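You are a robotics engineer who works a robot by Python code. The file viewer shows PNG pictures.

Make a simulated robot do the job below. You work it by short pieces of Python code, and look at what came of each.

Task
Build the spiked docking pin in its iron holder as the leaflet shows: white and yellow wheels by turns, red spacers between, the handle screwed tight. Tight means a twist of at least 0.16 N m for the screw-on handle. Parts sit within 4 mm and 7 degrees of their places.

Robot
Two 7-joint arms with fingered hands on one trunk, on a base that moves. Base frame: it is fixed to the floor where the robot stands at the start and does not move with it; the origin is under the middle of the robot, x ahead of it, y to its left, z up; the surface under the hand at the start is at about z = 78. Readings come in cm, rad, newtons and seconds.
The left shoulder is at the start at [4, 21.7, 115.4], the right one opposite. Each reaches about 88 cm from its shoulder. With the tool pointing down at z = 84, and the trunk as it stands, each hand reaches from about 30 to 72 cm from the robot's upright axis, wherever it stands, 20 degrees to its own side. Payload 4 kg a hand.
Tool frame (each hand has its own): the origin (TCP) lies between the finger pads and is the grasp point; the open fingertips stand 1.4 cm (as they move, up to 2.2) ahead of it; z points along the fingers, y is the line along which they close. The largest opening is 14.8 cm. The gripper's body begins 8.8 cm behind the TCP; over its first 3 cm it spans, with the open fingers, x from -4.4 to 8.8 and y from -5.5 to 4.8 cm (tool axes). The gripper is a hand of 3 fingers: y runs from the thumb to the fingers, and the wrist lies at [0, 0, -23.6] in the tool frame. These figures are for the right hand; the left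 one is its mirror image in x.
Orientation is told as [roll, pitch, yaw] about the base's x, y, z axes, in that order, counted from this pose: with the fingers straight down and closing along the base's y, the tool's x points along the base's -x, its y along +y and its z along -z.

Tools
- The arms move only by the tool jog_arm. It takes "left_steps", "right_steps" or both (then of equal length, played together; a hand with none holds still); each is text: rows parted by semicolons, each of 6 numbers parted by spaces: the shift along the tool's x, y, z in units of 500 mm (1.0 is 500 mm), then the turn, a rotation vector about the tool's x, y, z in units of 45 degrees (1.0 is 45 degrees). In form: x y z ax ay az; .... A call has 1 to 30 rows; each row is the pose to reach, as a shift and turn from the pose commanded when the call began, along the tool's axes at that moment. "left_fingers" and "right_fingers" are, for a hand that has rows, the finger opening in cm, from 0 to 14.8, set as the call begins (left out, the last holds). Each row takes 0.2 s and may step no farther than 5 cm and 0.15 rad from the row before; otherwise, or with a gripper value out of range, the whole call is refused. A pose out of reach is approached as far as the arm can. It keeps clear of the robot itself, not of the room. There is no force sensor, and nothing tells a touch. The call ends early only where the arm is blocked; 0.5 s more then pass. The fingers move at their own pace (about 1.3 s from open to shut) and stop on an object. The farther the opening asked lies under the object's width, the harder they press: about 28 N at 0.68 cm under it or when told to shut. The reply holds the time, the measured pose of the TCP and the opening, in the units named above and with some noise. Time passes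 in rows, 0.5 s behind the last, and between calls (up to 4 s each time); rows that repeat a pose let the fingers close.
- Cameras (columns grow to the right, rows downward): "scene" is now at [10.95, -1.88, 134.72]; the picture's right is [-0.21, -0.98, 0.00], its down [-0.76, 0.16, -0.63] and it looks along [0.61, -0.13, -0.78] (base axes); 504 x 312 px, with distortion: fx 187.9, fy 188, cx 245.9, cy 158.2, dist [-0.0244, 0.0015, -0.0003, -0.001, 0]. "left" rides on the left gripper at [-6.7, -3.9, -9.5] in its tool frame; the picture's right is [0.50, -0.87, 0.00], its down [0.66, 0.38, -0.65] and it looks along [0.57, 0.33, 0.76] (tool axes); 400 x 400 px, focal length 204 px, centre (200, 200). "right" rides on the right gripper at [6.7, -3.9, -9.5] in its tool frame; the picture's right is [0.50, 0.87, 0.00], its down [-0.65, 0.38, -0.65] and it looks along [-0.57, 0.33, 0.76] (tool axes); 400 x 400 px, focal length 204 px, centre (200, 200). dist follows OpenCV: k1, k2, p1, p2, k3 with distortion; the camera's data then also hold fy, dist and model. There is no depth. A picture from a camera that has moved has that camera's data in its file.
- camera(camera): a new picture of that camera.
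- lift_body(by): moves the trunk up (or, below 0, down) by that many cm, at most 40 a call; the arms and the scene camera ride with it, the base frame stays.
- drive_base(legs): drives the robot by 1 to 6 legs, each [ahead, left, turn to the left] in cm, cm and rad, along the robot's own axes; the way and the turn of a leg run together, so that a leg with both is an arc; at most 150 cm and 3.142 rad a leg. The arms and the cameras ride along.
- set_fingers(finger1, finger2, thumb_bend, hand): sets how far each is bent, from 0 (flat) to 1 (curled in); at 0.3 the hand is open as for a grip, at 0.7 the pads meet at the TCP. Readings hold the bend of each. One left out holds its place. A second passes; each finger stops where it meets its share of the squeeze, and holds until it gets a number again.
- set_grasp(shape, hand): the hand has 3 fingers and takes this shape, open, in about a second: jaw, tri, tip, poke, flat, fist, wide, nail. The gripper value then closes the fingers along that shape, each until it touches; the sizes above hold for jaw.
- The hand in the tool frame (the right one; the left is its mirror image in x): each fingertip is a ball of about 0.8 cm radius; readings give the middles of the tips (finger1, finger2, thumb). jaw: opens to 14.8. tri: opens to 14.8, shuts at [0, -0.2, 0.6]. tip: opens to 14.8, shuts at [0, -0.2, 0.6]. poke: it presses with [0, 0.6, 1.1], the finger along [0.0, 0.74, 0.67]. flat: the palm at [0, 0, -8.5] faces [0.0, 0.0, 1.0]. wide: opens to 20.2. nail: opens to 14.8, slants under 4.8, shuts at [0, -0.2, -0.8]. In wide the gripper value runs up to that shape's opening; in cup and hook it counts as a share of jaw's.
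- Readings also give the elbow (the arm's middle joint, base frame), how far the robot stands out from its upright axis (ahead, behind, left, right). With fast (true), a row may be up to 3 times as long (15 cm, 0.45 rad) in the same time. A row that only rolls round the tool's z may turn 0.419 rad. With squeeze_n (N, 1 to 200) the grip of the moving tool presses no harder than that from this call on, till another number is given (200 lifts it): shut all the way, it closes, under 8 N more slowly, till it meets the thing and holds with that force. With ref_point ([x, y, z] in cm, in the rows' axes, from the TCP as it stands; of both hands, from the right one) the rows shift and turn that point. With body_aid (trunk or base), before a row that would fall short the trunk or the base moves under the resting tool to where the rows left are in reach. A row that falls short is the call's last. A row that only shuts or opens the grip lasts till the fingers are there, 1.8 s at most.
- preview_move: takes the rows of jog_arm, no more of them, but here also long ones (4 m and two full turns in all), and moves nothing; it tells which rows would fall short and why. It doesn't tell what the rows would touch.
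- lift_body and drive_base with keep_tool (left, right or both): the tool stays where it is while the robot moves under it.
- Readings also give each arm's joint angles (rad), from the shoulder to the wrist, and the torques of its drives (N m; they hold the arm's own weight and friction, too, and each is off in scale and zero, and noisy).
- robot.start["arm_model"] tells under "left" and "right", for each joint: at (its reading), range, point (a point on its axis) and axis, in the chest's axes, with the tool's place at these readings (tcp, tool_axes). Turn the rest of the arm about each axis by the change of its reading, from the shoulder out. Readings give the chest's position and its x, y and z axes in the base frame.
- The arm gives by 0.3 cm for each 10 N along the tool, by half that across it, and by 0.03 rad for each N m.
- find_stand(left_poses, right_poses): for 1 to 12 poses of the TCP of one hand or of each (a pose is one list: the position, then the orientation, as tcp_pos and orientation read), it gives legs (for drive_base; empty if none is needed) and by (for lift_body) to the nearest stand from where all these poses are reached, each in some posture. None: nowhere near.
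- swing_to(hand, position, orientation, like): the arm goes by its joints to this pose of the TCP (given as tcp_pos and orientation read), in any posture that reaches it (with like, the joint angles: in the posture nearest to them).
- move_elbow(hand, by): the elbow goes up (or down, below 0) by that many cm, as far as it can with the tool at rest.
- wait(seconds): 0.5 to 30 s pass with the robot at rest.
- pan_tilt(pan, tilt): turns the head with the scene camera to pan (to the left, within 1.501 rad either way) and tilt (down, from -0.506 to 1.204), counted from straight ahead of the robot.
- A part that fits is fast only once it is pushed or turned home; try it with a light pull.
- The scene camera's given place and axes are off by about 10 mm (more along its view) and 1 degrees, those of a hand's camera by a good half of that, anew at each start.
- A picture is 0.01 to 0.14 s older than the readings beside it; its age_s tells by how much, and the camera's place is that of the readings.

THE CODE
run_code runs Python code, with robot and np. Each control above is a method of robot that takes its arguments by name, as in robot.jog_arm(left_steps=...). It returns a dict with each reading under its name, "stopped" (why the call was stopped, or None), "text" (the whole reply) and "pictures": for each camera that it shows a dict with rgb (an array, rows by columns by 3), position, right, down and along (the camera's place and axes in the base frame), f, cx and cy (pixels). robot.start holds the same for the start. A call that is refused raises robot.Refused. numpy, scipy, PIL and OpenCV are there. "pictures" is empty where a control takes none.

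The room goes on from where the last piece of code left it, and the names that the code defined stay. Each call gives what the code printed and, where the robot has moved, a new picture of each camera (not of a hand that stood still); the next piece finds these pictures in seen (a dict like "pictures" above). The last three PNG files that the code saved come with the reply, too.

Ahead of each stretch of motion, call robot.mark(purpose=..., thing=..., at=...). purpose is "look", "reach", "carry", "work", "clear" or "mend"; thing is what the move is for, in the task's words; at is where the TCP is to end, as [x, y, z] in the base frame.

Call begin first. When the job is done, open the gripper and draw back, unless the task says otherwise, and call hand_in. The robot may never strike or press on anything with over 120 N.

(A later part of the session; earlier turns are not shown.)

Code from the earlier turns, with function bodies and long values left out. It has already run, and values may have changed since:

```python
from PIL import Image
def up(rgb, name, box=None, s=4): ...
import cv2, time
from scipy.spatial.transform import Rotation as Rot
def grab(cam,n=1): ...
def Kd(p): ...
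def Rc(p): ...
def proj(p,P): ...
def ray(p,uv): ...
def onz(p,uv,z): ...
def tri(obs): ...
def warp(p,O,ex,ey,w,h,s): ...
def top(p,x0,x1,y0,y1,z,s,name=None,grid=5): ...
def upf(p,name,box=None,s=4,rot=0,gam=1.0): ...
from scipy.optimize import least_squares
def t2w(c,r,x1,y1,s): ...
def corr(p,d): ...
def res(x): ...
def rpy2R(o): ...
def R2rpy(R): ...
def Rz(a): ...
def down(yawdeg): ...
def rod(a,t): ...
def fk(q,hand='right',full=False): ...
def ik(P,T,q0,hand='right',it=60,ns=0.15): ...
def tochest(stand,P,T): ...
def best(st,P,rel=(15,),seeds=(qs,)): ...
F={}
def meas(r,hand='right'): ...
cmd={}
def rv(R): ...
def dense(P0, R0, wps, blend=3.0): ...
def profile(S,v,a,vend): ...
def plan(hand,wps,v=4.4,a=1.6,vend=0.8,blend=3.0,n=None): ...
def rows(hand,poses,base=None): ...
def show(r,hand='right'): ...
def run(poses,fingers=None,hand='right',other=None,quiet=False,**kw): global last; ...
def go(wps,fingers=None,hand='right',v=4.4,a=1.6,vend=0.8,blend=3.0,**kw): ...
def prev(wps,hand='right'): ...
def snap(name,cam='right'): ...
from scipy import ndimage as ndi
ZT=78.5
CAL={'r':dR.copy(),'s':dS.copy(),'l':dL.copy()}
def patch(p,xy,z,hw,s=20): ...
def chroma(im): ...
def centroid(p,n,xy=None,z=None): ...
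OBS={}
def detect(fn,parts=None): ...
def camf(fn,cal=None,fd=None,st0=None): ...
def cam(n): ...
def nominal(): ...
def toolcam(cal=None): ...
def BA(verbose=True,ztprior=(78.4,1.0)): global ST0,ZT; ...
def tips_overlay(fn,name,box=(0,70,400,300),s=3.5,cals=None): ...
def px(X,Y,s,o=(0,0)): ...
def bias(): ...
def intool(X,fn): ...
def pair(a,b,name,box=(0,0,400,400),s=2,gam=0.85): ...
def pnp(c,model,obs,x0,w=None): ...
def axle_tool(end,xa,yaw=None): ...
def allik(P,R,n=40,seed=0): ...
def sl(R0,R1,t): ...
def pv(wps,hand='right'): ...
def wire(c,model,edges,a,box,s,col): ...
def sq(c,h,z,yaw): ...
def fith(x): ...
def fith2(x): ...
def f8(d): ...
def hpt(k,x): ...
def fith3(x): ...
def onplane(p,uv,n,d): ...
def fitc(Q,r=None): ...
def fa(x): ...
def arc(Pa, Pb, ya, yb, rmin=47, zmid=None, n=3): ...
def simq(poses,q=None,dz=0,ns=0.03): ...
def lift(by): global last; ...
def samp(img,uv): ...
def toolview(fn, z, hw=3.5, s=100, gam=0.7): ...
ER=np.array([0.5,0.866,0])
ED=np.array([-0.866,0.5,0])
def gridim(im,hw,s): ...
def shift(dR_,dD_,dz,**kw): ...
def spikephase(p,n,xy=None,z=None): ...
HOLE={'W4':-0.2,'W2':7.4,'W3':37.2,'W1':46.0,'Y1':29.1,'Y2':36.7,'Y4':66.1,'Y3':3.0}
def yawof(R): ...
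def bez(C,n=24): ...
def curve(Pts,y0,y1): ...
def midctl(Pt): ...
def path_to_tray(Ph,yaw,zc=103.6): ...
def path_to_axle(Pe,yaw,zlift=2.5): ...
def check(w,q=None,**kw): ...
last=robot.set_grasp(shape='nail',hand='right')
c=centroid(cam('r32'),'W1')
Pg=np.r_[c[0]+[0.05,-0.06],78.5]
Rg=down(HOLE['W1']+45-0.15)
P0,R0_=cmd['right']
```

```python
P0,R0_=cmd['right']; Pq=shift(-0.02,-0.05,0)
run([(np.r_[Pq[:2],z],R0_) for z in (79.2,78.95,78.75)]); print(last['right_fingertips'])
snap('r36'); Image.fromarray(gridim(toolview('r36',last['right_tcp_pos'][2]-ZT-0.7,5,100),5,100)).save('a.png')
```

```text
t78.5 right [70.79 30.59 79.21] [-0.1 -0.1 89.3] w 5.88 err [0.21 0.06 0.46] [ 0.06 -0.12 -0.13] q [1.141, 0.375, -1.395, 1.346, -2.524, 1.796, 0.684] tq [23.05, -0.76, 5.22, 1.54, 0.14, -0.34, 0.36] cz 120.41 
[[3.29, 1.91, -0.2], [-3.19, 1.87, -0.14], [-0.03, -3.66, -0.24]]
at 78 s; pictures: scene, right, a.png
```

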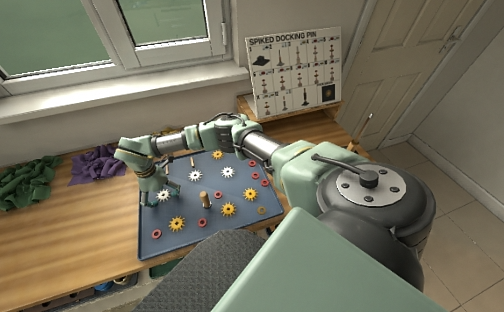

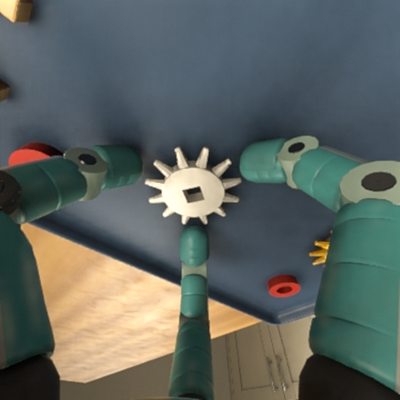

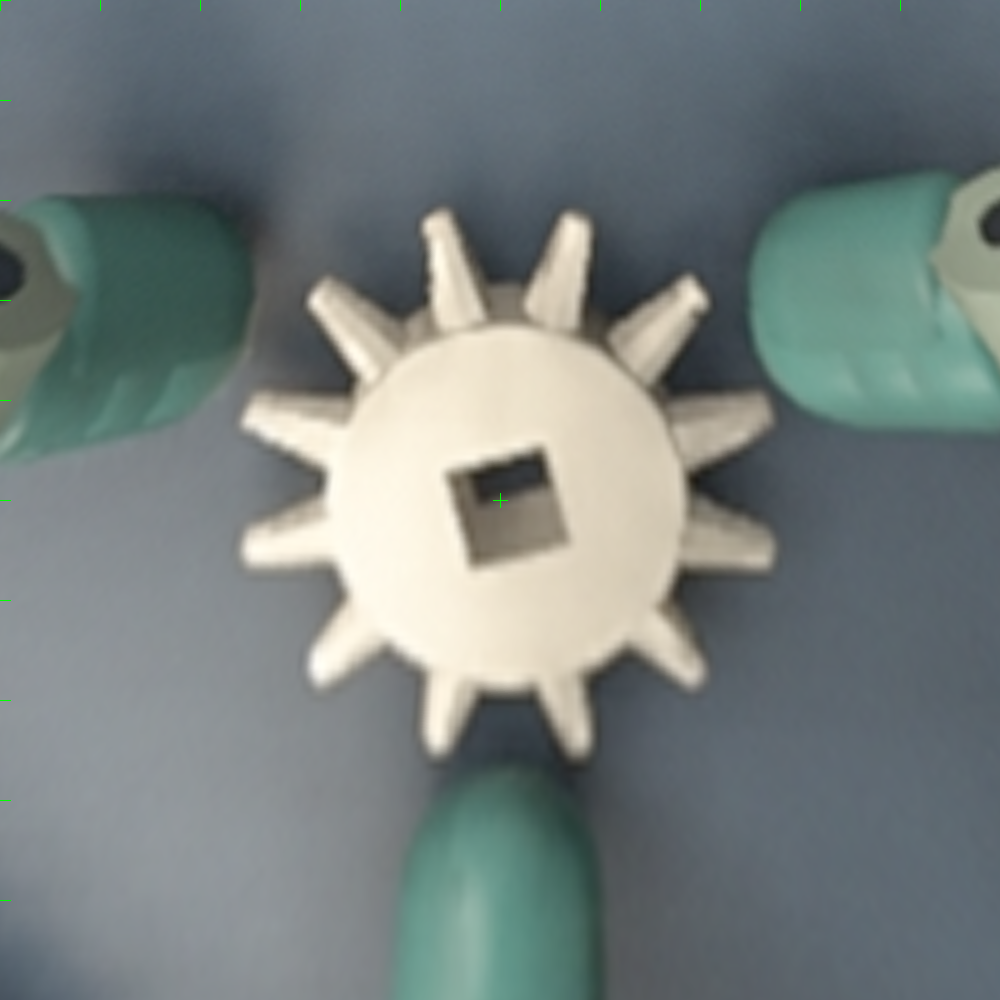

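```python
P0,R0_=cmd['right']
run([(np.r_[P0[:2],z],R0_) for z in (78.45,78.25)],fingers=4.95); print(last['right_fingertips'])
snap('r37'); Image.fromarray(gridim(toolview('r37',last['right_tcp_pos'][2]-ZT-0.7,5,100),5,100)).save('a.png')
```

```text
t79.5 right [70.64 30.61 78.64] [ 0.1 -0.1 89.5] w 4.38 err [0.06 0.08 0.39] [0.06 0.06 0.05] q [1.134, 0.372, -1.396, 1.337, -2.525, 1.787, 0.682] tq [23.54, -0.67, 6.37, 1.36, 0.01, -0.17, 0.23] cz 120.4 
[[2.55, 1.4, -0.65], [-2.59, 1.32, -0.61], [0.03, -3.0, -0.59]]
at 79 s; pictures: scene, right, a.png
```

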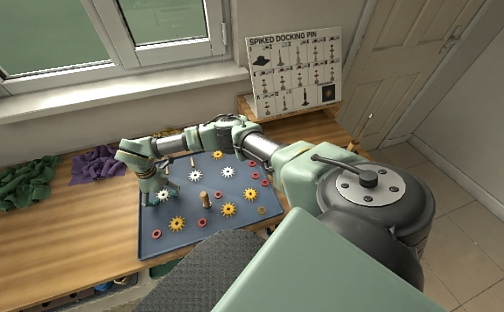

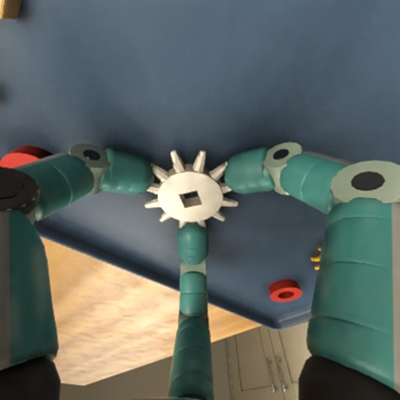

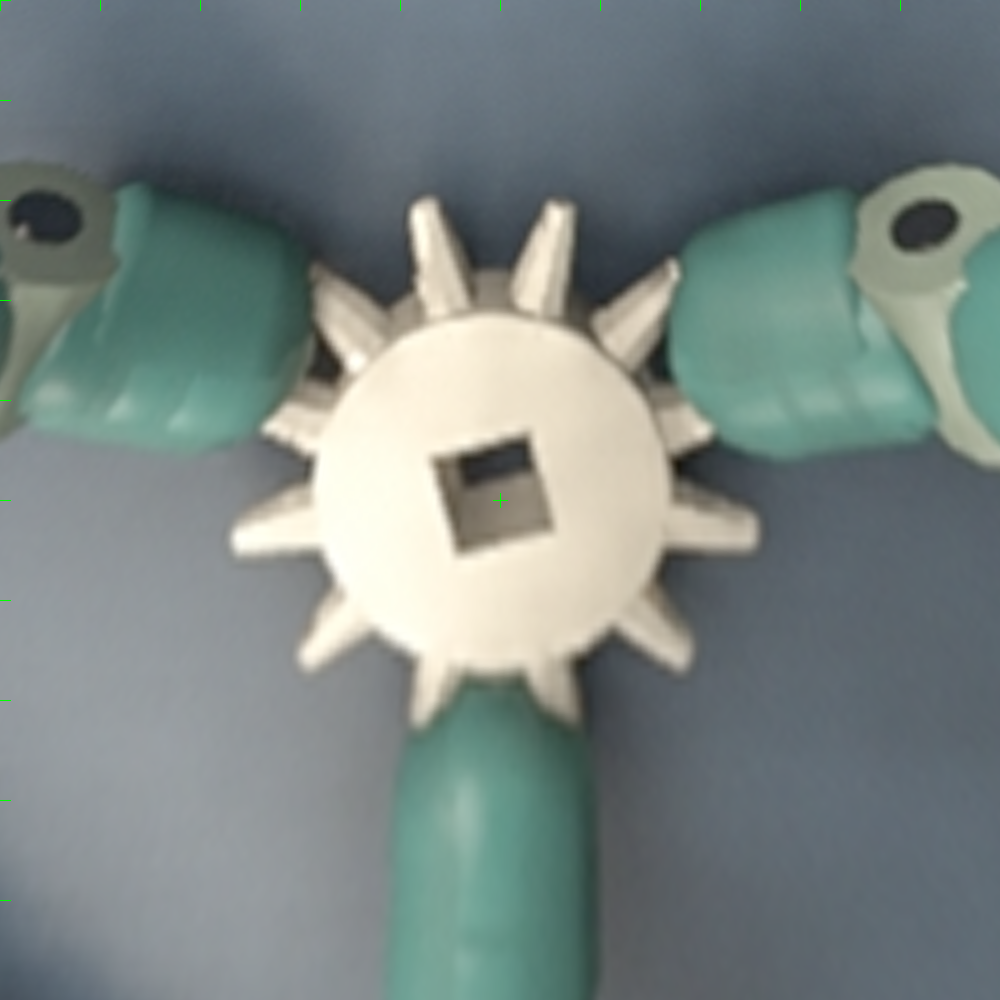

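```python
robot.mark(purpose='carry',thing='white wheel',at=[46.6,-41.4,104])
P0,R0_=cmd['right']
run([(P0+[0,0,z],R0_) for z in (0.4,1.0,1.8,2.6,3.2)]); print(last['right_fingertips'])
snap('r38'); Image.fromarray(gridim(toolview('r38',-0.25,5,100),5,100)).save('a.png')
```

```text
t81.1 right [70.69 30.42 81.65] [ 0.1  0.1 89.5] w 4.92 err [ 0.11 -0.11  0.2 ] [-0.06  0.06  0.05] q [1.185, 0.393, -1.4, 1.393, -2.506, 1.843, 0.689] tq [27.27, -1.1, 7.67, 1.44, 0.14, -0.13, 0.23] cz 120.36 
[[2.76, 1.73, -0.85], [-2.89, 1.77, -0.69], [-0.03, -3.25, -0.73]]
at 81 s; pictures: scene, right, a.png
```

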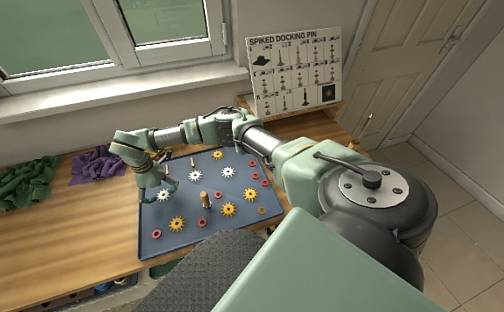

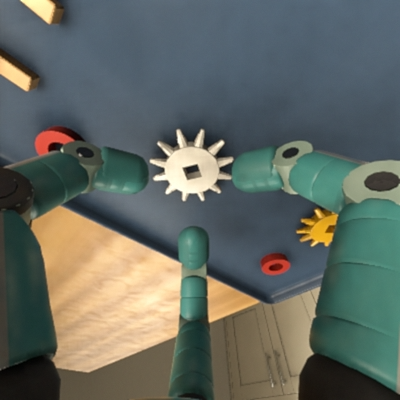

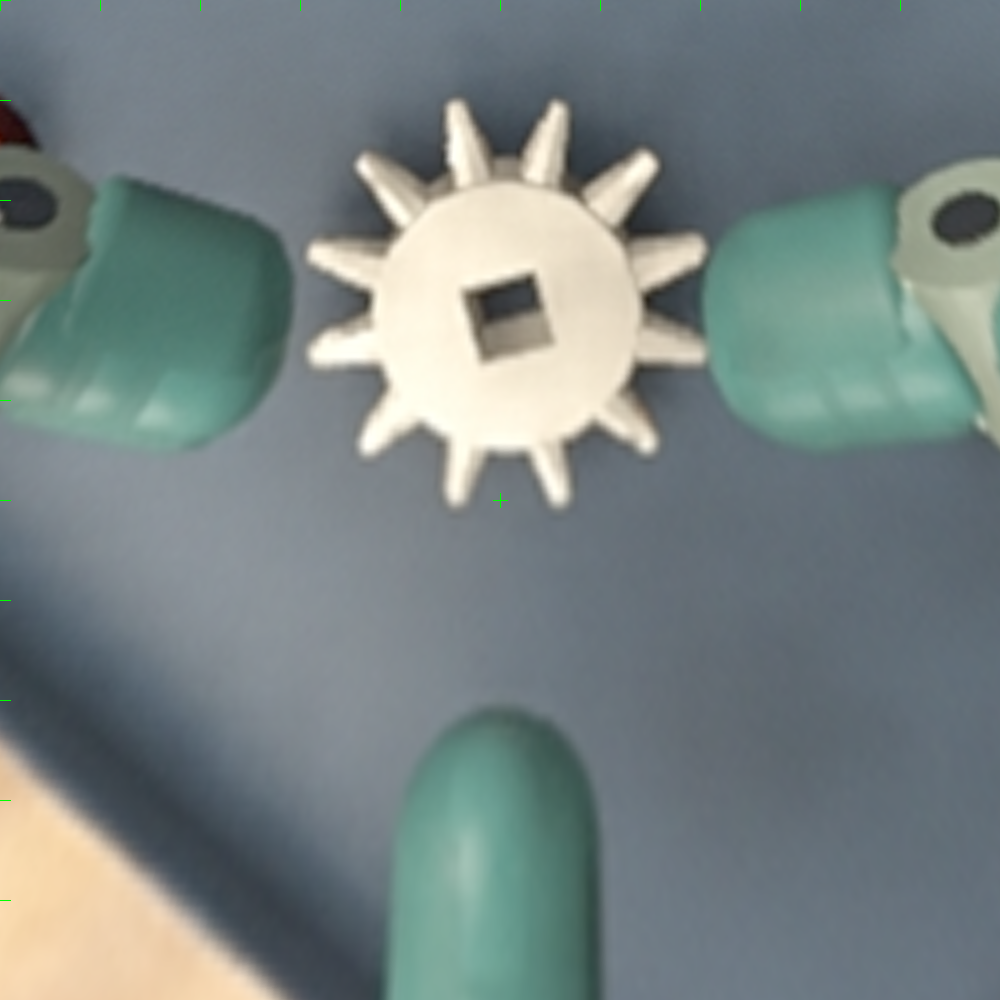

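```python
robot.mark(purpose='mend',thing='white wheel',at=[70.6,30.6,78.6])
P1,R0_=cmd['right']; Pq=shift(0.04,0.06,0)
run([(np.r_[Pq[:2],z],R0_) for z in (80.8,79.9,79.1,78.6,78.35,78.2)]); print(last['right_fingertips'])
snap('r39'); a=gridim(toolview('r39',last['right_tcp_pos'][2]-ZT-0.7,3.5,100),3.5,100); Image.fromarray(a).save('a.png')
```

```text
t82.3 right [70.45 30.68 78.61] [ 0.1  0.1 89.5] w 4.91 err [-0.07  0.12  0.41] [-0.06  0.06  0.05] q [1.136, 0.374, -1.403, 1.339, -2.519, 1.782, 0.689] tq [24.52, 0.23, 7.18, 1.16, -0.09, -0.4, 0.24] cz 120.37 
[[2.92, 1.72, -0.7], [-2.84, 1.76, -0.67], [-0.03, -3.25, -0.73]]
at 82 s; pictures: scene, right, a.png
```

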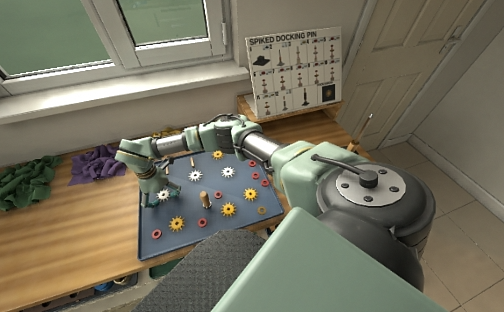

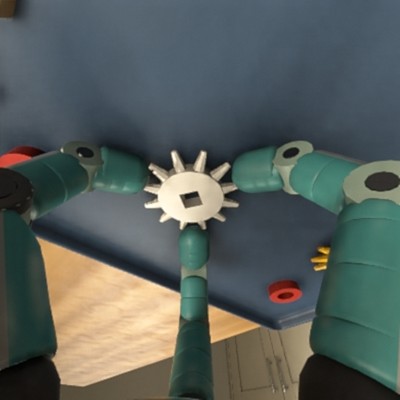

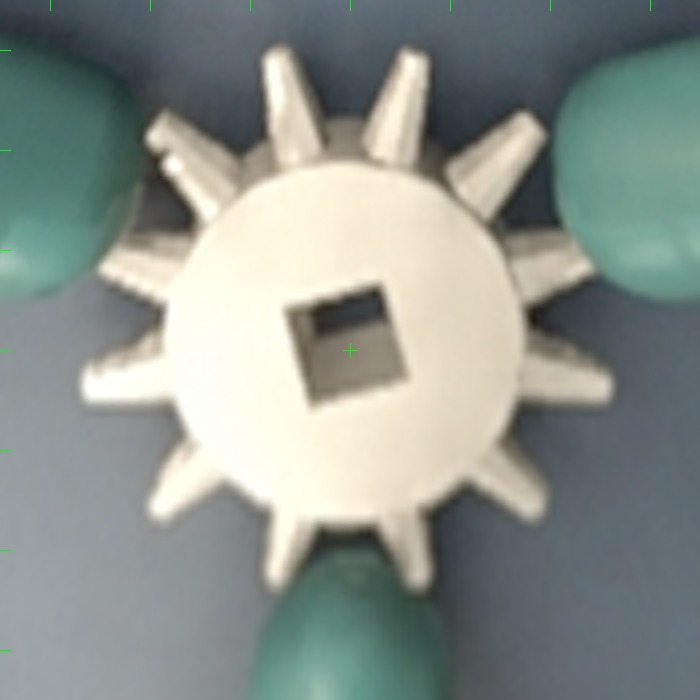

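```python
run([cmd['right']],fingers=0,squeeze_n=5); print(last['right_fingertips'])
snap('r40'); a=gridim(toolview('r40',last['right_tcp_pos'][2]-ZT-0.7,3.5,100),3.5,100)
print('ball heights',[round(last['right_tcp_pos'][2]-t[2]-ZT,2) for t in last['right_fingertips']])
Image.fromarray(a).save('a.png')
```

```text
t83.3 right [70.5  30.71 78.68] [ 0.1 -0.1 89.5] w 4.25 err [-0.02  0.15  0.48] [0.06 0.06 0.05] q [1.134, 0.374, -1.403, 1.339, -2.519, 1.782, 0.689] tq [23.91, 0.18, 6.25, 0.32, -0.17, -0.32, 0.18] cz 120.25 
[[2.41, 1.32, -0.7], [-2.32, 1.25, -0.71], [-0.01, -3.16, -0.67]]
ball heights [np.float64(1.19), np.float64(1.2), np.float64(1.16)]
at 83 s; pictures: scene, right, a.png
```

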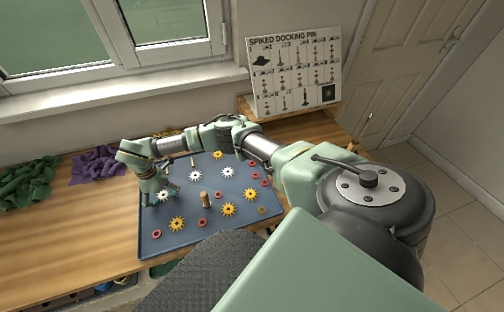

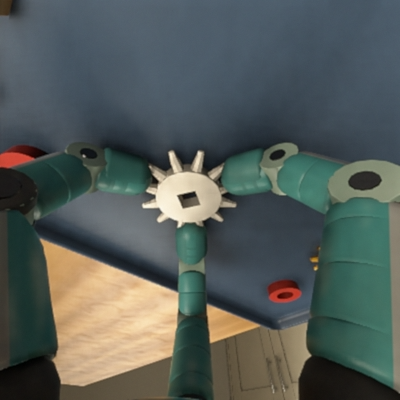

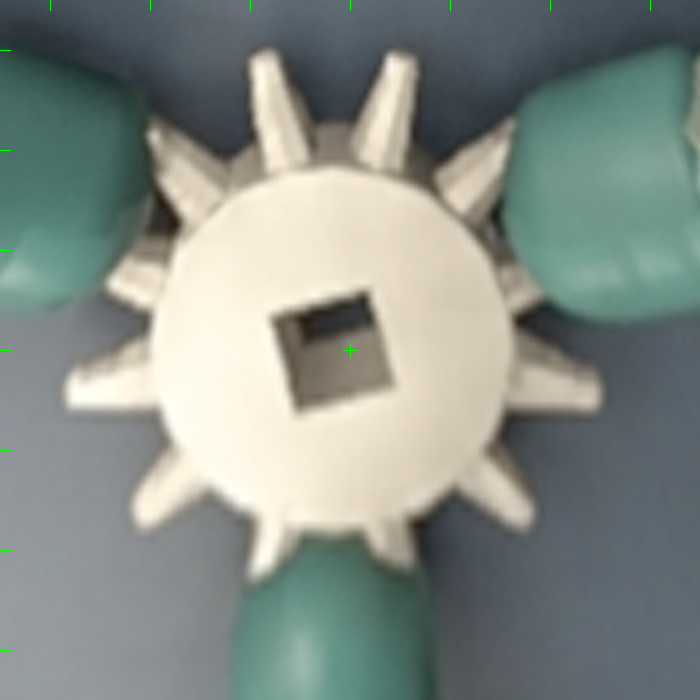

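```python
robot.mark(purpose='carry',thing='white wheel',at=[46.6,-41.4,104])
P0,R0_=cmd['right']
run([(P0+[0,0,z],R0_) for z in (0.4,1.0,1.8,2.6,3.2)]); print(last['right_fingertips'])
snap('r41'); Image.fromarray(gridim(toolview('r41',-0.15,4,120),4,120)).save('a.png')
```

```text
t84.9 right [70.57 30.57 81.59] [ 0.1  0.1 89.5] w 3.27 err [0.05 0.01 0.19] [-0.06  0.12  0.05] q [1.189, 0.391, -1.407, 1.395, -2.501, 1.838, 0.696] tq [27.29, -0.48, 7.7, 1.03, 0.02, -0.16, 0.23] cz 120.28 
[[2.26, 0.91, -0.44], [-2.17, 0.87, -0.29], [-0.07, -3.3, -0.74]]
at 85 s; pictures: scene, right, a.png
```

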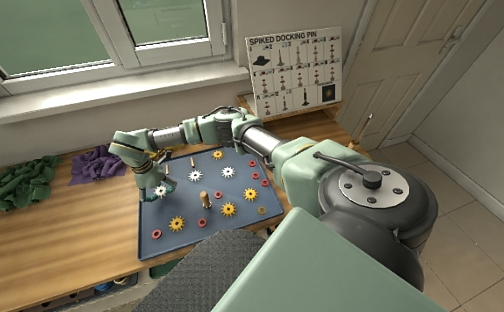

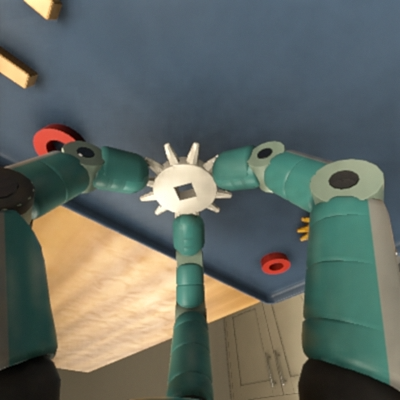

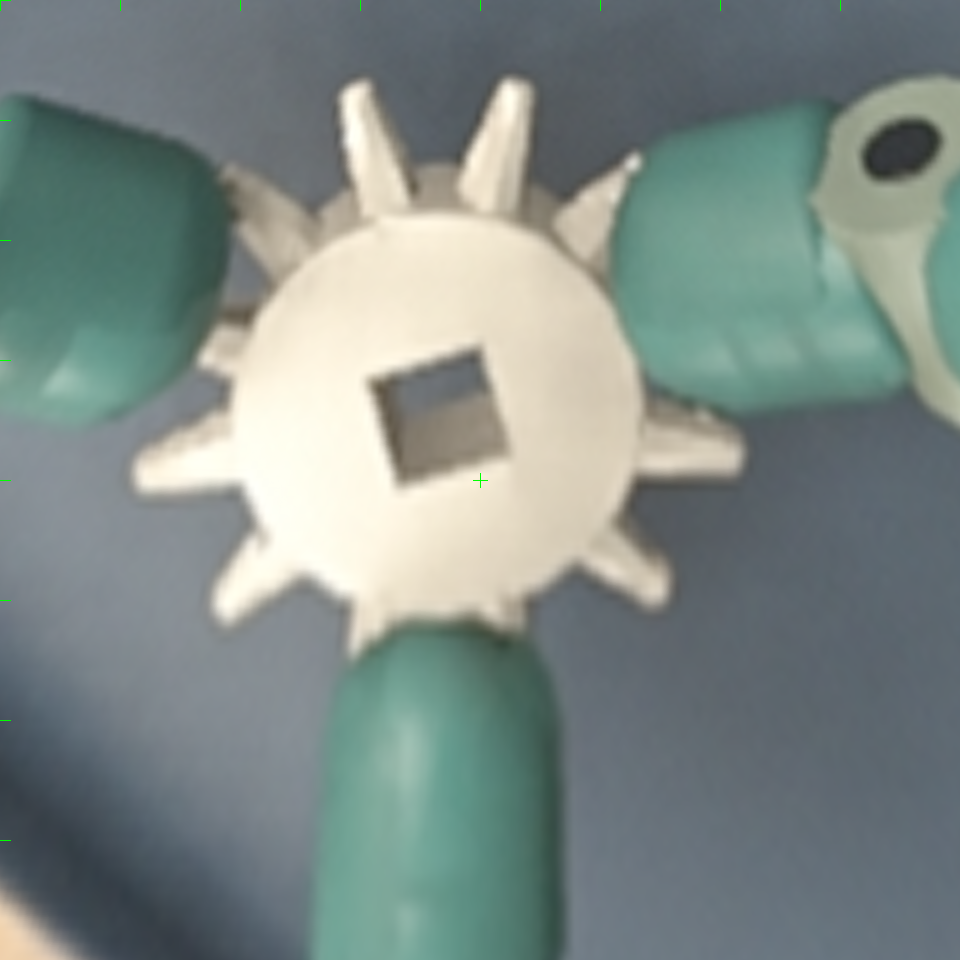

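```python
last=robot.wait(seconds=2.0); show(last); print(last['right_fingertips'])
snap('r42'); pair('r41','r42','a.png',(125,130,245,240),6,gam=1.3)
```

```text
t86.9 right [70.59 30.58 81.58] [ 0.1  0.1 89.5] w 3.06 err [0.07 0.02 0.18] [-0.06  0.06  0.05] q [1.189, 0.391, -1.407, 1.393, -2.501, 1.836, 0.696] tq [27.4, -0.06, 7.66, 1.36, -0.04, -0.23, 0.26] cz 120.28 
[[2.25, 0.83, -0.36], [-2.16, 0.66, -0.39], [-0.07, -3.3, -0.74]]
at 87 s; pictures: scene, a.png
```

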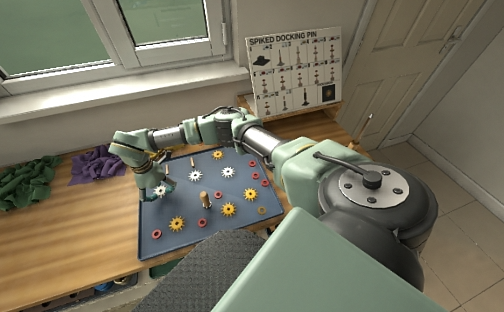

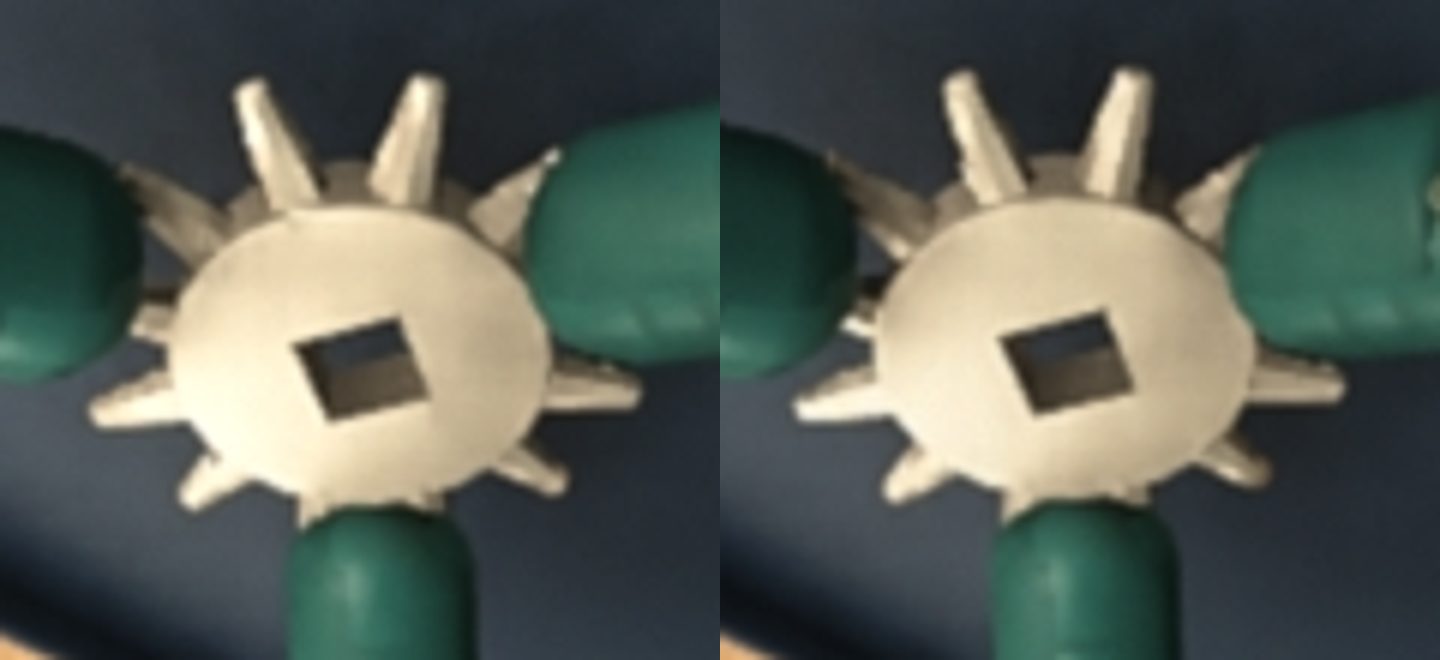

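```python
TOOLOBS=[]; OBS[('r28','W1')]=OBS[('r28','W1')]
NOM=nominal(); BA(ztprior=(78.5,0.03))
tips_overlay('r14','a.png',box=(0,100,400,300),cals=[(CAL['r'],(255,0,0))]); tips_overlay('r28','b.png',box=(0,100,400,300),cals=[(CAL['r'],(255,0,0))])
```

```text
calR [ 5.647e-01  2.715e-01  5.515e-01 -1.050e-02  2.000e-04 -1.050e-02] sd [0.0945 0.0727 0.0809 0.0014 0.0017 0.0019]
ZT 78.498 0.03 ST0 [ 0.096 -0.053  0.001] toolcam [ 6.58 -3.18 -9.18]
{'l0': 0.23, 'l1': 0.08, 'r0': 0.14, 'r1': 0.23, 'r13': 0.1, 'r14': 0.07, 'r17': 0.08, 'r18': 0.09, 'r19': 0.09, 'r2': 0.38, 'r23': 0.15, 'r28': 0.08, 'r3': 0.15, 's0': 0.2, 's1': 0.15, 's2': 0.12}
{'hE_far': array([84.24, 31.8 , 81.42]), 'hE_near': array([82.04, 32.33, 81.4 ]), 'hN_far': array([82.34, 24.27, 81.41]), 'hN_near': array([80.29, 24.6 , 81.62]), 'sE_far': array([78.68, 11.58, 80.73]), 'sE_near': array([77.71, 11.81, 80.79])}
at 87 s; pictures: a.png, b.png
```

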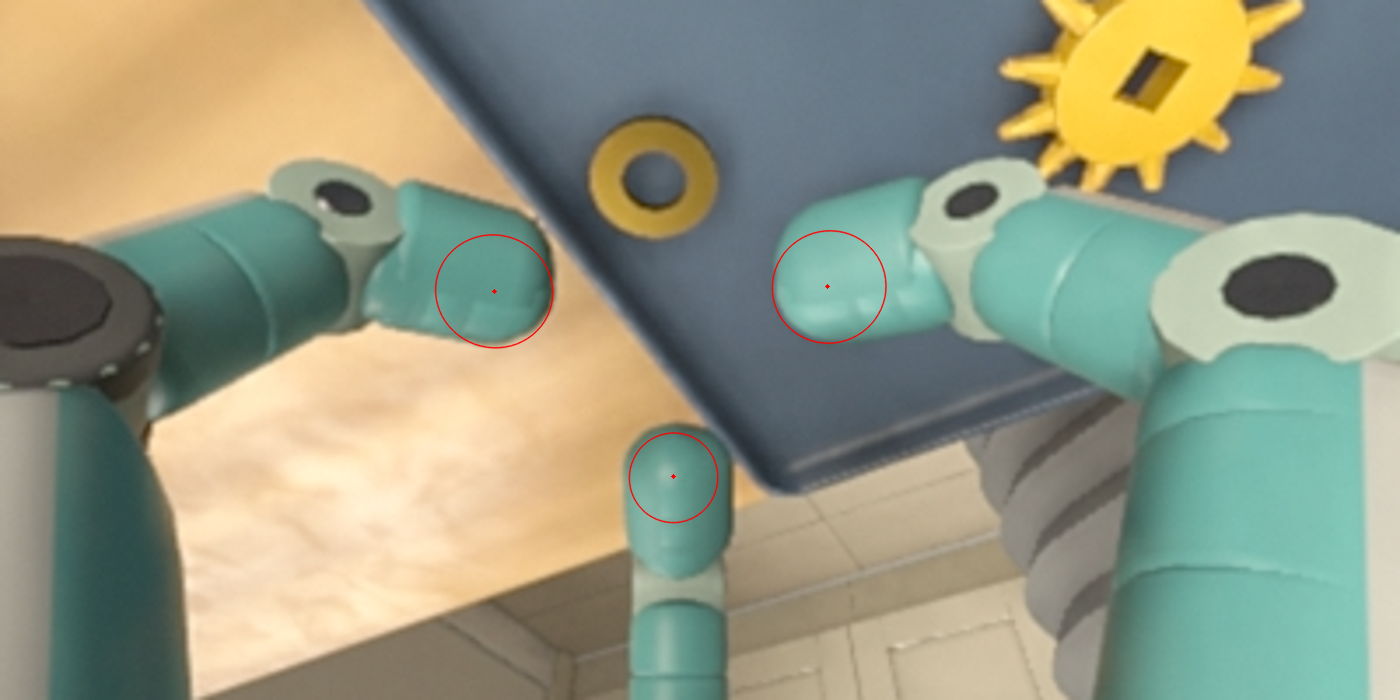

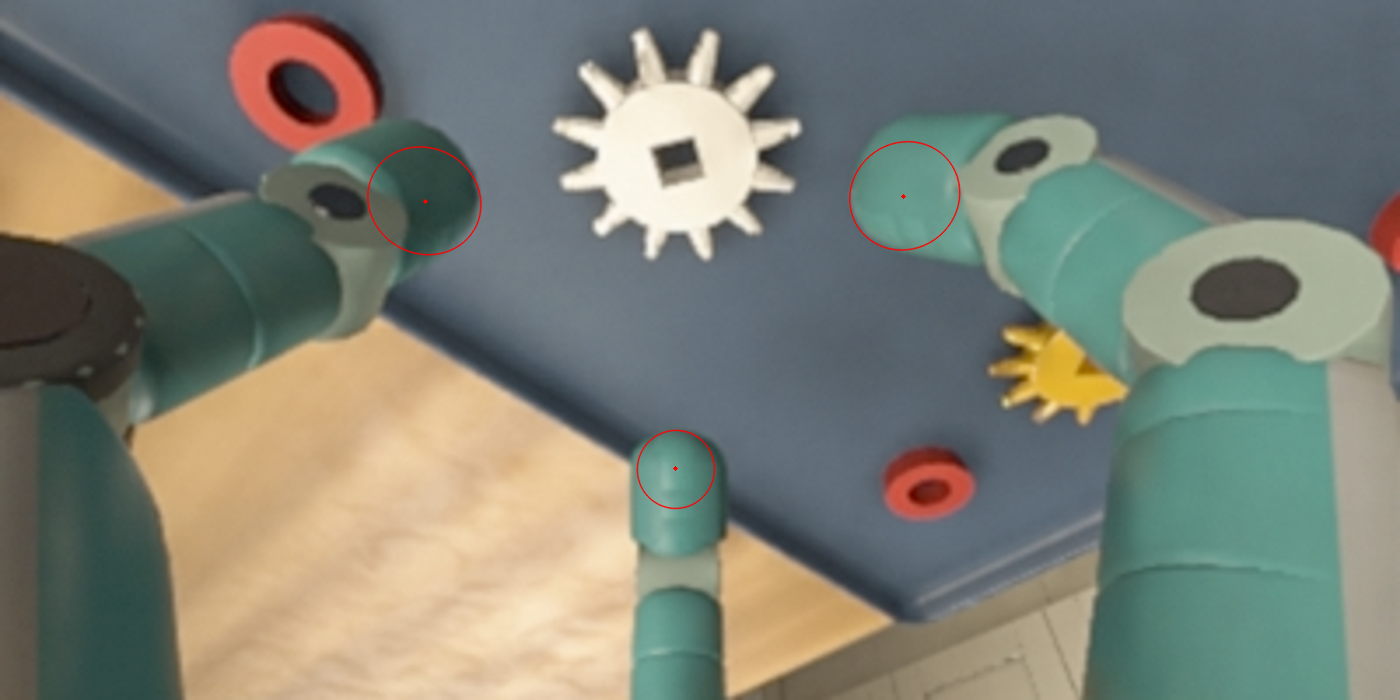

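```python
robot.mark(purpose='mend',thing='white wheel',at=[70.6,30.6,80])
P0,R0_=cmd['right']
run([(P0+[0,0,-z],R0_) for z in (0.5,1.1,1.5)],squeeze_n=1.5); print(last['right_fingertips']); snap('r43')
last=robot.wait(seconds=3.0); show(last); print(last['right_fingertips']); snap('r44')
pair('r43','r44','a.png',(125,130,245,240),6,gam=1.3)
```

```text
t88.1 right [70.58 30.59 80.06] [ 0.1  0.1 89.5] w 3.14 err [0.06 0.03 0.16] [-0.06  0.06  0.05] q [1.162, 0.382, -1.408, 1.368, -2.508, 1.808, 0.696] tq [26.35, -0.4, 7.71, 2.02, 0.06, -0.25, 0.37] cz 120.28 
[[2.25, 0.83, -0.36], [-2.22, 0.76, -0.27], [0.04, -3.43, -0.72]]
t91.1 right [70.57 30.61 80.06] [ 0.1  0.1 89.5] w 3.14 err [0.05 0.05 0.16] [-0.06  0.06  0.05] q [1.162, 0.382, -1.408, 1.368, -2.508, 1.806, 0.696] tq [26.92, -0.04, 8.03, 1.61, 0.02, -0.15, 0.26] cz 120.28 
[[2.25, 0.83, -0.36], [-2.22, 0.76, -0.27], [-0.06, -3.33, -0.66]]
at 91 s; pictures: scene, right, a.png
```

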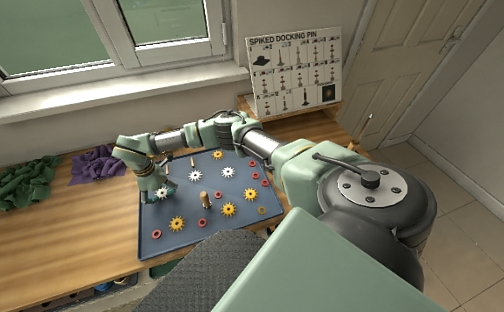

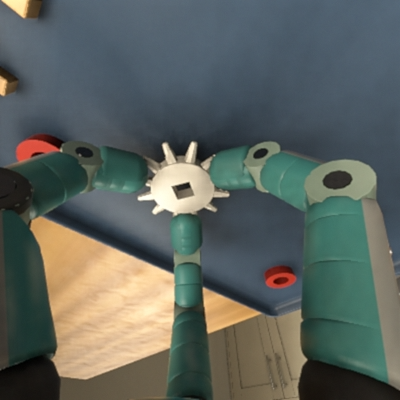

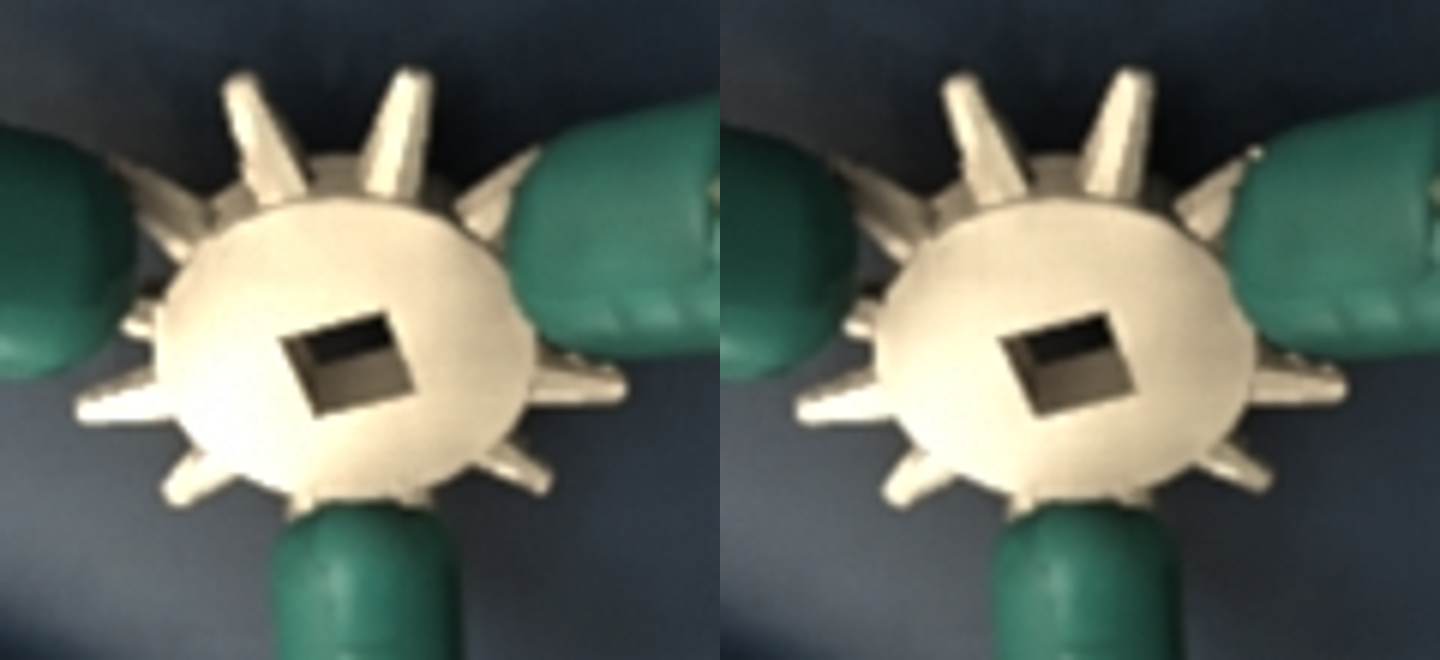

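```python
EZ=np.array([0,0,1.])
MT=np.array([ER,ED,EZ]).T   # view frame (right, down, along the fingers) -> tool
def wheelpts(a0,col,Rs=2.72,hs=0.3,hh=0.51):
    # wheel frame: origin in the middle of the top face, z down; a0 = angle of a hole face normal in the view frame
    d={}
    for k in range(4):
        a=np.radians(a0+45+90*k); d['c%d'%k]=[hh*1.4142*np.cos(a),hh*1.4142*np.sin(a),0]
    for k in range(12):
        a=np.radians(15+30*k); d['s%d'%k]=[Rs*np.cos(a),Rs*np.sin(a),hs]
    return d
def fitwheel(obs,a0,x0=(0,0,0,0,0,0),**kw):
    M=wheelpts(a0,None,**kw); P=np.array([M[k] for k in obs]); uv=np.array(list(obs.values())); tc=toolcam()
    f=lambda x:(proj(tc,(P@Rot.from_rotvec(x[3:]).as_matrix().T+x[:3])@MT.T)-uv).ravel()
    s=least_squares(f,x0); return s.x,np.round(s.fun.reshape(-1,2),1).tolist()
O=(125,130)
o44={k:px(*v,6,O) for k,v in {'s8':(237,80),'s9':(413,75),'s5':(80,408),'s4':(172,495),'s0':(623,387),'s1':(545,483),'c2':(278,338),'c3':(387,312),'c0':(417,392),'c1':(316,417)}.items()}
x,e=fitwheel(o44,-15); print(np.round(x[:3],2),np.round(np.degrees(x[3:]),1),e)
pair('r39','r40','a.png',(125,130,245,240),6,gam=1.3)
```

```text
[-0.42 -0.5  -0.31] [ 2.  -2.3 -0. ] [[-0.1, 0.4], [0.6, 0.4], [-0.1, 0.4], [0.3, 0.2], [0.2, 0.5], [0.2, -0.2], [-0.5, -0.6], [-0.4, -0.9], [0.1, -0.2], [-0.3, -0.2]]
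at 91 s; pictures: a.png
```

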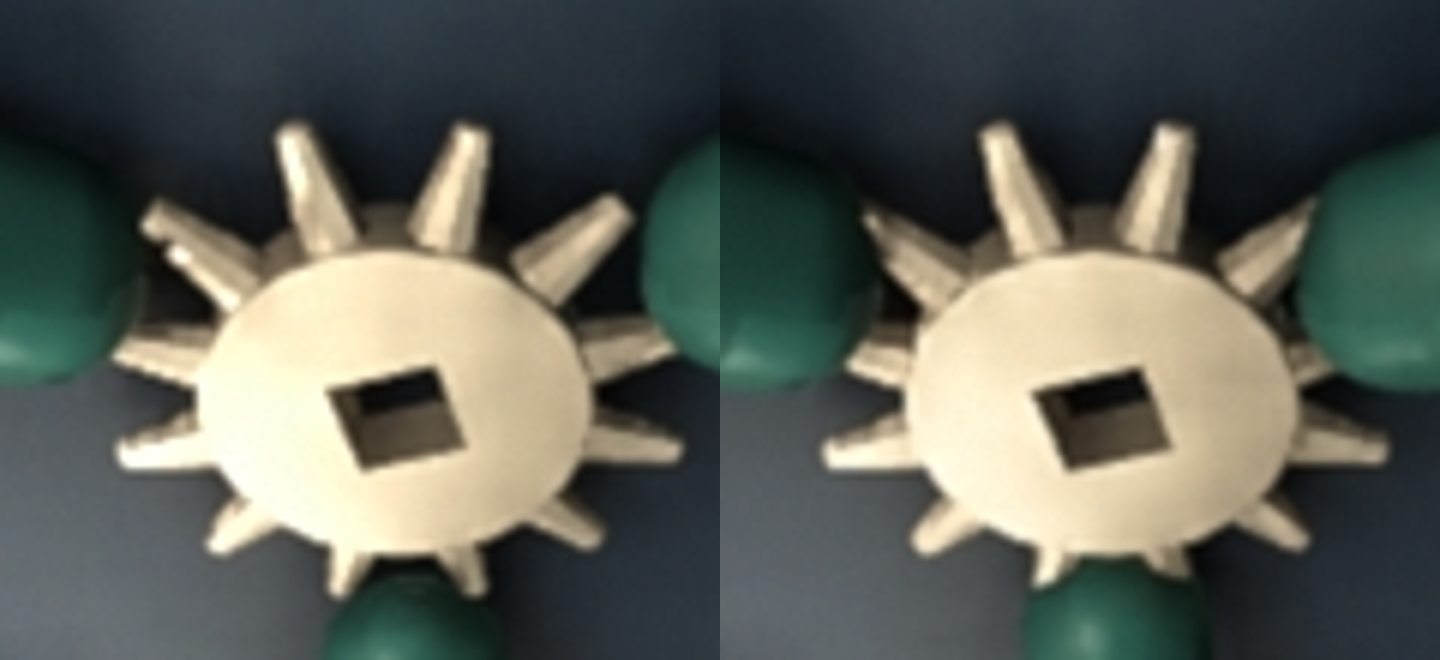

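```python
def wheel_parts(g):
    Rb,Rs,w0,w1,T=g; parts=[]; an=np.linspace(0,2*np.pi,28,endpoint=False)
    ring=np.c_[Rb*np.cos(an),Rb*np.sin(an)]; parts.append(np.r_[np.c_[ring,np.zeros(28)],np.c_[ring,np.full(28,T)]])
    b=np.linspace(0,2*np.pi,8,endpoint=False)
    sp=np.r_[np.c_[np.full(8,Rb-0.1),w0*np.cos(b),T/2+w0*np.sin(b)],np.c_[np.full(8,Rs),w1*np.cos(b),T/2+w1*np.sin(b)]]
    for k in range(12): parts.append(sp@Rz(np.radians(15+30*k)).T)
    return parts
def render(parts,x,box,ss=4,sig=0.7):
    tc=toolcam(); Rm=Rot.from_rotvec(x[3:6]).as_matrix(); im=np.zeros(((box[3]-box[1])*ss,(box[2]-box[0])*ss),np.uint8)
    for P in parts:
        uv=(proj(tc,(P@Rm.T+x[:3])@MT.T)+0.5-box[:2])*ss-0.5; h=cv2.convexHull(np.int32(np.round(uv*64)))
        cv2.fillConvexPoly(im,h,255,cv2.LINE_AA,6)
    return cv2.GaussianBlur(cv2.resize(im.astype(np.float32)/255,None,fx=1/ss,fy=1/ss,interpolation=cv2.INTER_AREA),(0,0),sig)
WB=(130,128,256,246)
def alpha(fn,col):
    im=F[fn]['rgb'][WB[1]:WB[3],WB[0]:WB[2]].astype(np.float32); c=chroma(im)
    ims=cv2.GaussianBlur(im,(0,0),0.8); fing=(ims[...,1]>ims[...,0]*1.12+2)&(ims[...,1]>ims[...,2]*0.98)
    fing=ndi.binary_opening(fing,iterations=2); fing=ndi.binary_dilation(fing,iterations=2)
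    bg=np.percentile(c[~fing],25); fg=np.percentile(c[~fing],85)
    return np.clip((c-bg)/(fg-bg)*1.6-0.3,0,1),~fing
def holequad(fn,guess,thr=0.75):
    # guess: 4 pixel corners; returns the corners of the hole's top outline
    g=F[fn]['rgb'].astype(np.float32).mean(2) if F[fn]['rgb'].ndim==3 else None; q=np.array(guess,float)
    for it,L in enumerate((4.0,2.5,2.0)):
        c=q.mean(0); lines=[]
        for i in range(4):
            a,b=q[i],q[(i+1)%4]; t=(b-a)/np.linalg.norm(b-a); n=np.array([t[1],-t[0]]); n*=np.sign(n@((a+b)/2-c))
            ts=np.linspace(0.2,0.8,9); ds=np.linspace(-L,L,41); base=a+ts[:,None]*(b-a)
            pr=samp(g,base[:,None,:]+ds[None,:,None]*n); gr=np.gradient(np.sqrt(np.maximum(pr,0)),axis=1)
            pts=base+ds[np.argmax(gr,1)][:,None]*n
            vx,vy,x0,y0=cv2.fitLine(np.float32(pts),cv2.DIST_HUBER,0.3,0.01,0.01).ravel(); lines.append(np.cross([x0,y0,1],[x0+vx,y0+vy,1]))
        q=np.array([(lambda h:h[:2]/h[2])(np.cross(lines[i-1],lines[i])) for i in range(4)])
    return q
def holecorners(x,a0,hh=0.52):
    an=np.radians(a0+45+90*np.arange(4)); P=np.c_[hh*1.4142*np.cos(an),hh*1.4142*np.sin(an),np.zeros(4)]
    return proj(toolcam(),(P@Rot.from_rotvec(x[3:6]).as_matrix().T+x[:3])@MT.T)
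GEO={'W':np.array([1.82,2.8,0.28,0.14,0.7]),'Y':np.array([1.82,2.8,0.28,0.14,0.7])}
def gn(f,x,steps,it=8):
    x=np.array(x,float)
    for k in range(it):
        r=f(x); J=np.stack([(f(x+s*e)-f(x-s*e))/(2*s) for s,e in zip(steps,np.eye(len(x)))],1); w=1/np.sqrt(1+(r/0.4)**2)
        x=x-np.linalg.lstsq(J*w[:,None],r*w,rcond=None)[0]
    return x
def fitheld(fn,col,x0,geo=False,name=None):
    al,ok=alpha(fn,col)
    def mk(x):
        out=[]
        for sg in (2.0,0.0):
            out.append(sg)
        return out
    x=np.array(x0,float)
    for sg in (2.5,0.0):
        a2=cv2.GaussianBlur(al*ok,(0,0),sg) if sg else al*ok
        sil=render(wheel_parts(GEO[col]),x,WB); near=ndi.binary_dilation(sil>0.3,iterations=6)
        core=render([wheel_parts([1.15,2,0.1,0.1,0.01])[0]],x,WB)>0.3; use=ok&near&~core
        def f(y):
            if geo: m=render(wheel_parts(np.r_[y[3:],0.7]),np.array([y[0],y[1],x0[2],0,0,y[2]]),WB)
            else: m=render(wheel_parts(GEO[col]),y,WB)
            d=(m-al)*use
            return (cv2.GaussianBlur(d,(0,0),sg) if sg else d)[near].ravel()
        if geo:
            y=gn(f,np.r_[x[0],x[1],x[5],GEO[col][:4]],[.03,.03,.01,.03,.03,.02,.02],4); x=np.array([y[0],y[1],x0[2],0,0,y[2]]); GEO[col]=np.r_[y[3:],0.7]
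        else: x=gn(f,x,[.03,.03,.05,.02,.02,.01],5)
    if name:
        a=np.array(upf(F[fn],name,WB,5)); m=cv2.resize(render(wheel_parts(GEO[col]),x,WB,sig=0.3),None,fx=5,fy=5,interpolation=cv2.INTER_CUBIC)
        cs,_=cv2.findContours(np.uint8(m>0.5),cv2.RETR_LIST,cv2.CHAIN_APPROX_NONE); cv2.drawContours(a,cs,-1,(255,0,255),1); Image.fromarray(a).save(name)
    return x
def pr(x): return '%s %s'%(np.round(x[:3],2),np.round(np.degrees(x[3:6]),1))
z39=F['r39']['read']['right_tcp_pos'][2]-ZT-0.7
x39=fitheld('r39','W',[0,0,z39,0,0,0],geo=True); print(pr(x39),GEO['W'])
for fn in ('r39','r37','r40'): print(fn,pr(fitheld(fn,'W',x39)),round(F[fn]['read']['right_tcp_pos'][2]-ZT-0.7,2))
for fn in ('r41','r42','r44'): x=fitheld(fn,'W',[-0.3,-0.4,-0.3,0,0,0],name='a.png'); print(fn,pr(x))
def holeinfo(fn,x,a0):
    q=holequad(fn,holecorners(x,a0)); Rm=Rot.from_rotvec(x[3:6]).as_matrix(); n=MT@Rm[:,2]
    Pq=np.array([onplane(toolcam(),u,n,n@(MT@x[:3])) for u in q])@MT
    d=np.roll(Pq,-1,0)-Pq; ang=np.degrees(np.angle(np.mean(np.exp(4j*np.arctan2(d[:,1],d[:,0])))))/4
    return Pq.mean(0),ang,np.linalg.norm(d,axis=1)
print(holeinfo('r39',x39,-15),holeinfo('r44',x,-15)); xW=x
```

```text
[-0.01 -0.07 -0.59] [0. 0. 0.] [1.88354943 2.81410084 0.43276391 0.19523647 0.7       ]
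r39 [-0.01 -0.1  -0.63] [ 0.7 -0.4  0.1] -0.59
r37 [-0.04 -0.05 -0.54] [ 0.6 -0.5 -0. ] -0.56
r40 [-0.13 -0.12 -0.67] [ 1.1 -0.6  0.3] -0.52
r41 [-0.33 -0.21 -0.04] [ 2.2 -1.5 -0.7]
r42 [-0.47 -0.23  0.06] [ 1.5 -2.4 -0.1]
r44 [-0.45 -0.32 -0.09] [ 1.3 -2.4  0.1]
(array([ 0.02343087, -0.04191242, -0.5877362 ]), np.float64(-16.014120803996487), array([0.99996548, 0.95591435, 1.00302562, 0.96928086])) (array([-0.43402588, -0.28464615, -0.0866661 ]), np.float64(-15.719038045411898), array([1.02041736, 0.97866795, 0.96160382, 0.96304829]))
at 91 s; pictures: a.png
```

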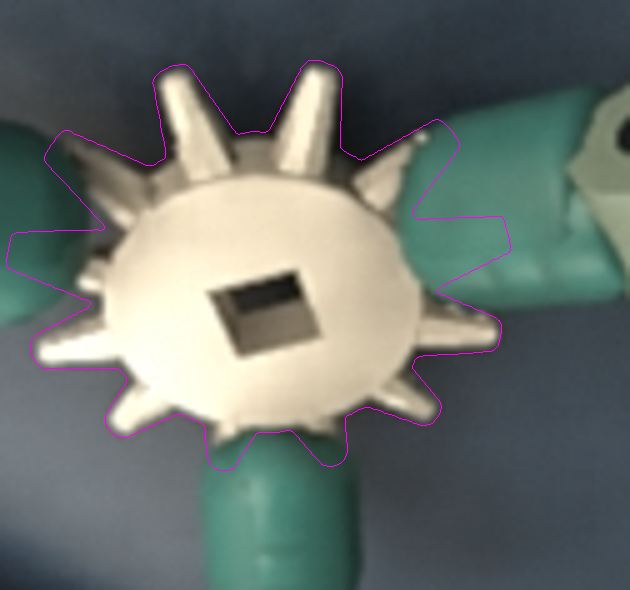

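```python
ZS=101.8; STUB=np.array([46.55,-41.4]); SY=-21.6
def inspose(cen,ang,z,yaw0=25):
    # hand yaw that squares the hole with the shaft, and TCP that puts the hole over the stub
    psi=SY-120+ang; psi=(psi-yaw0+45)%90-45+yaw0; R=down(psi)
    return np.r_[STUB-(R@MT@np.r_[cen[:2],0])[:2],z],psi
Pe,psi=inspose(np.array([-0.44,-0.33]),-15.4,107.3); print(Pe,psi)
w=path_to_axle(Pe,psi); check(w)
robot.mark(purpose='carry',thing='white wheel',at=list(map(float,Pe)))
go(w,v=4.2,a=1.0,vend=0.5,blend=2); print(last['right_fingertips'])
snap('r45'); upf(F['r45'],'a.png',(110,50,270,240),6,gam=0.7)
```

```text
[ 46.39719598 -40.87166524 107.3       ] 23.0
rows 23 margins [1.31 0.55 1.14 0.55 0.37 0.39 2.18] err 0.0 umax 63.5 z near handle None qend [ 1.43  2.02 -1.18  1.4  -2.41  2.33 -0.01] every row is in reach
t97.3 right [ 46.36 -40.82 107.49] [-0.3 -0.1 23.1] w 3.14 err [-0.04  0.05  0.19] [-0.24 -0.16  0.15] q [1.372, 2.042, -1.162, 1.433, -2.337, 2.271, 0.045] tq [-1.43, 2.62, 7.79, -0.86, -0.01, -0.11, 0.23] cz 120.48 
[[2.25, 0.83, -0.36], [-2.22, 0.76, -0.27], [-0.06, -3.33, -0.66]]
at 97 s; pictures: scene, right, a.png
```

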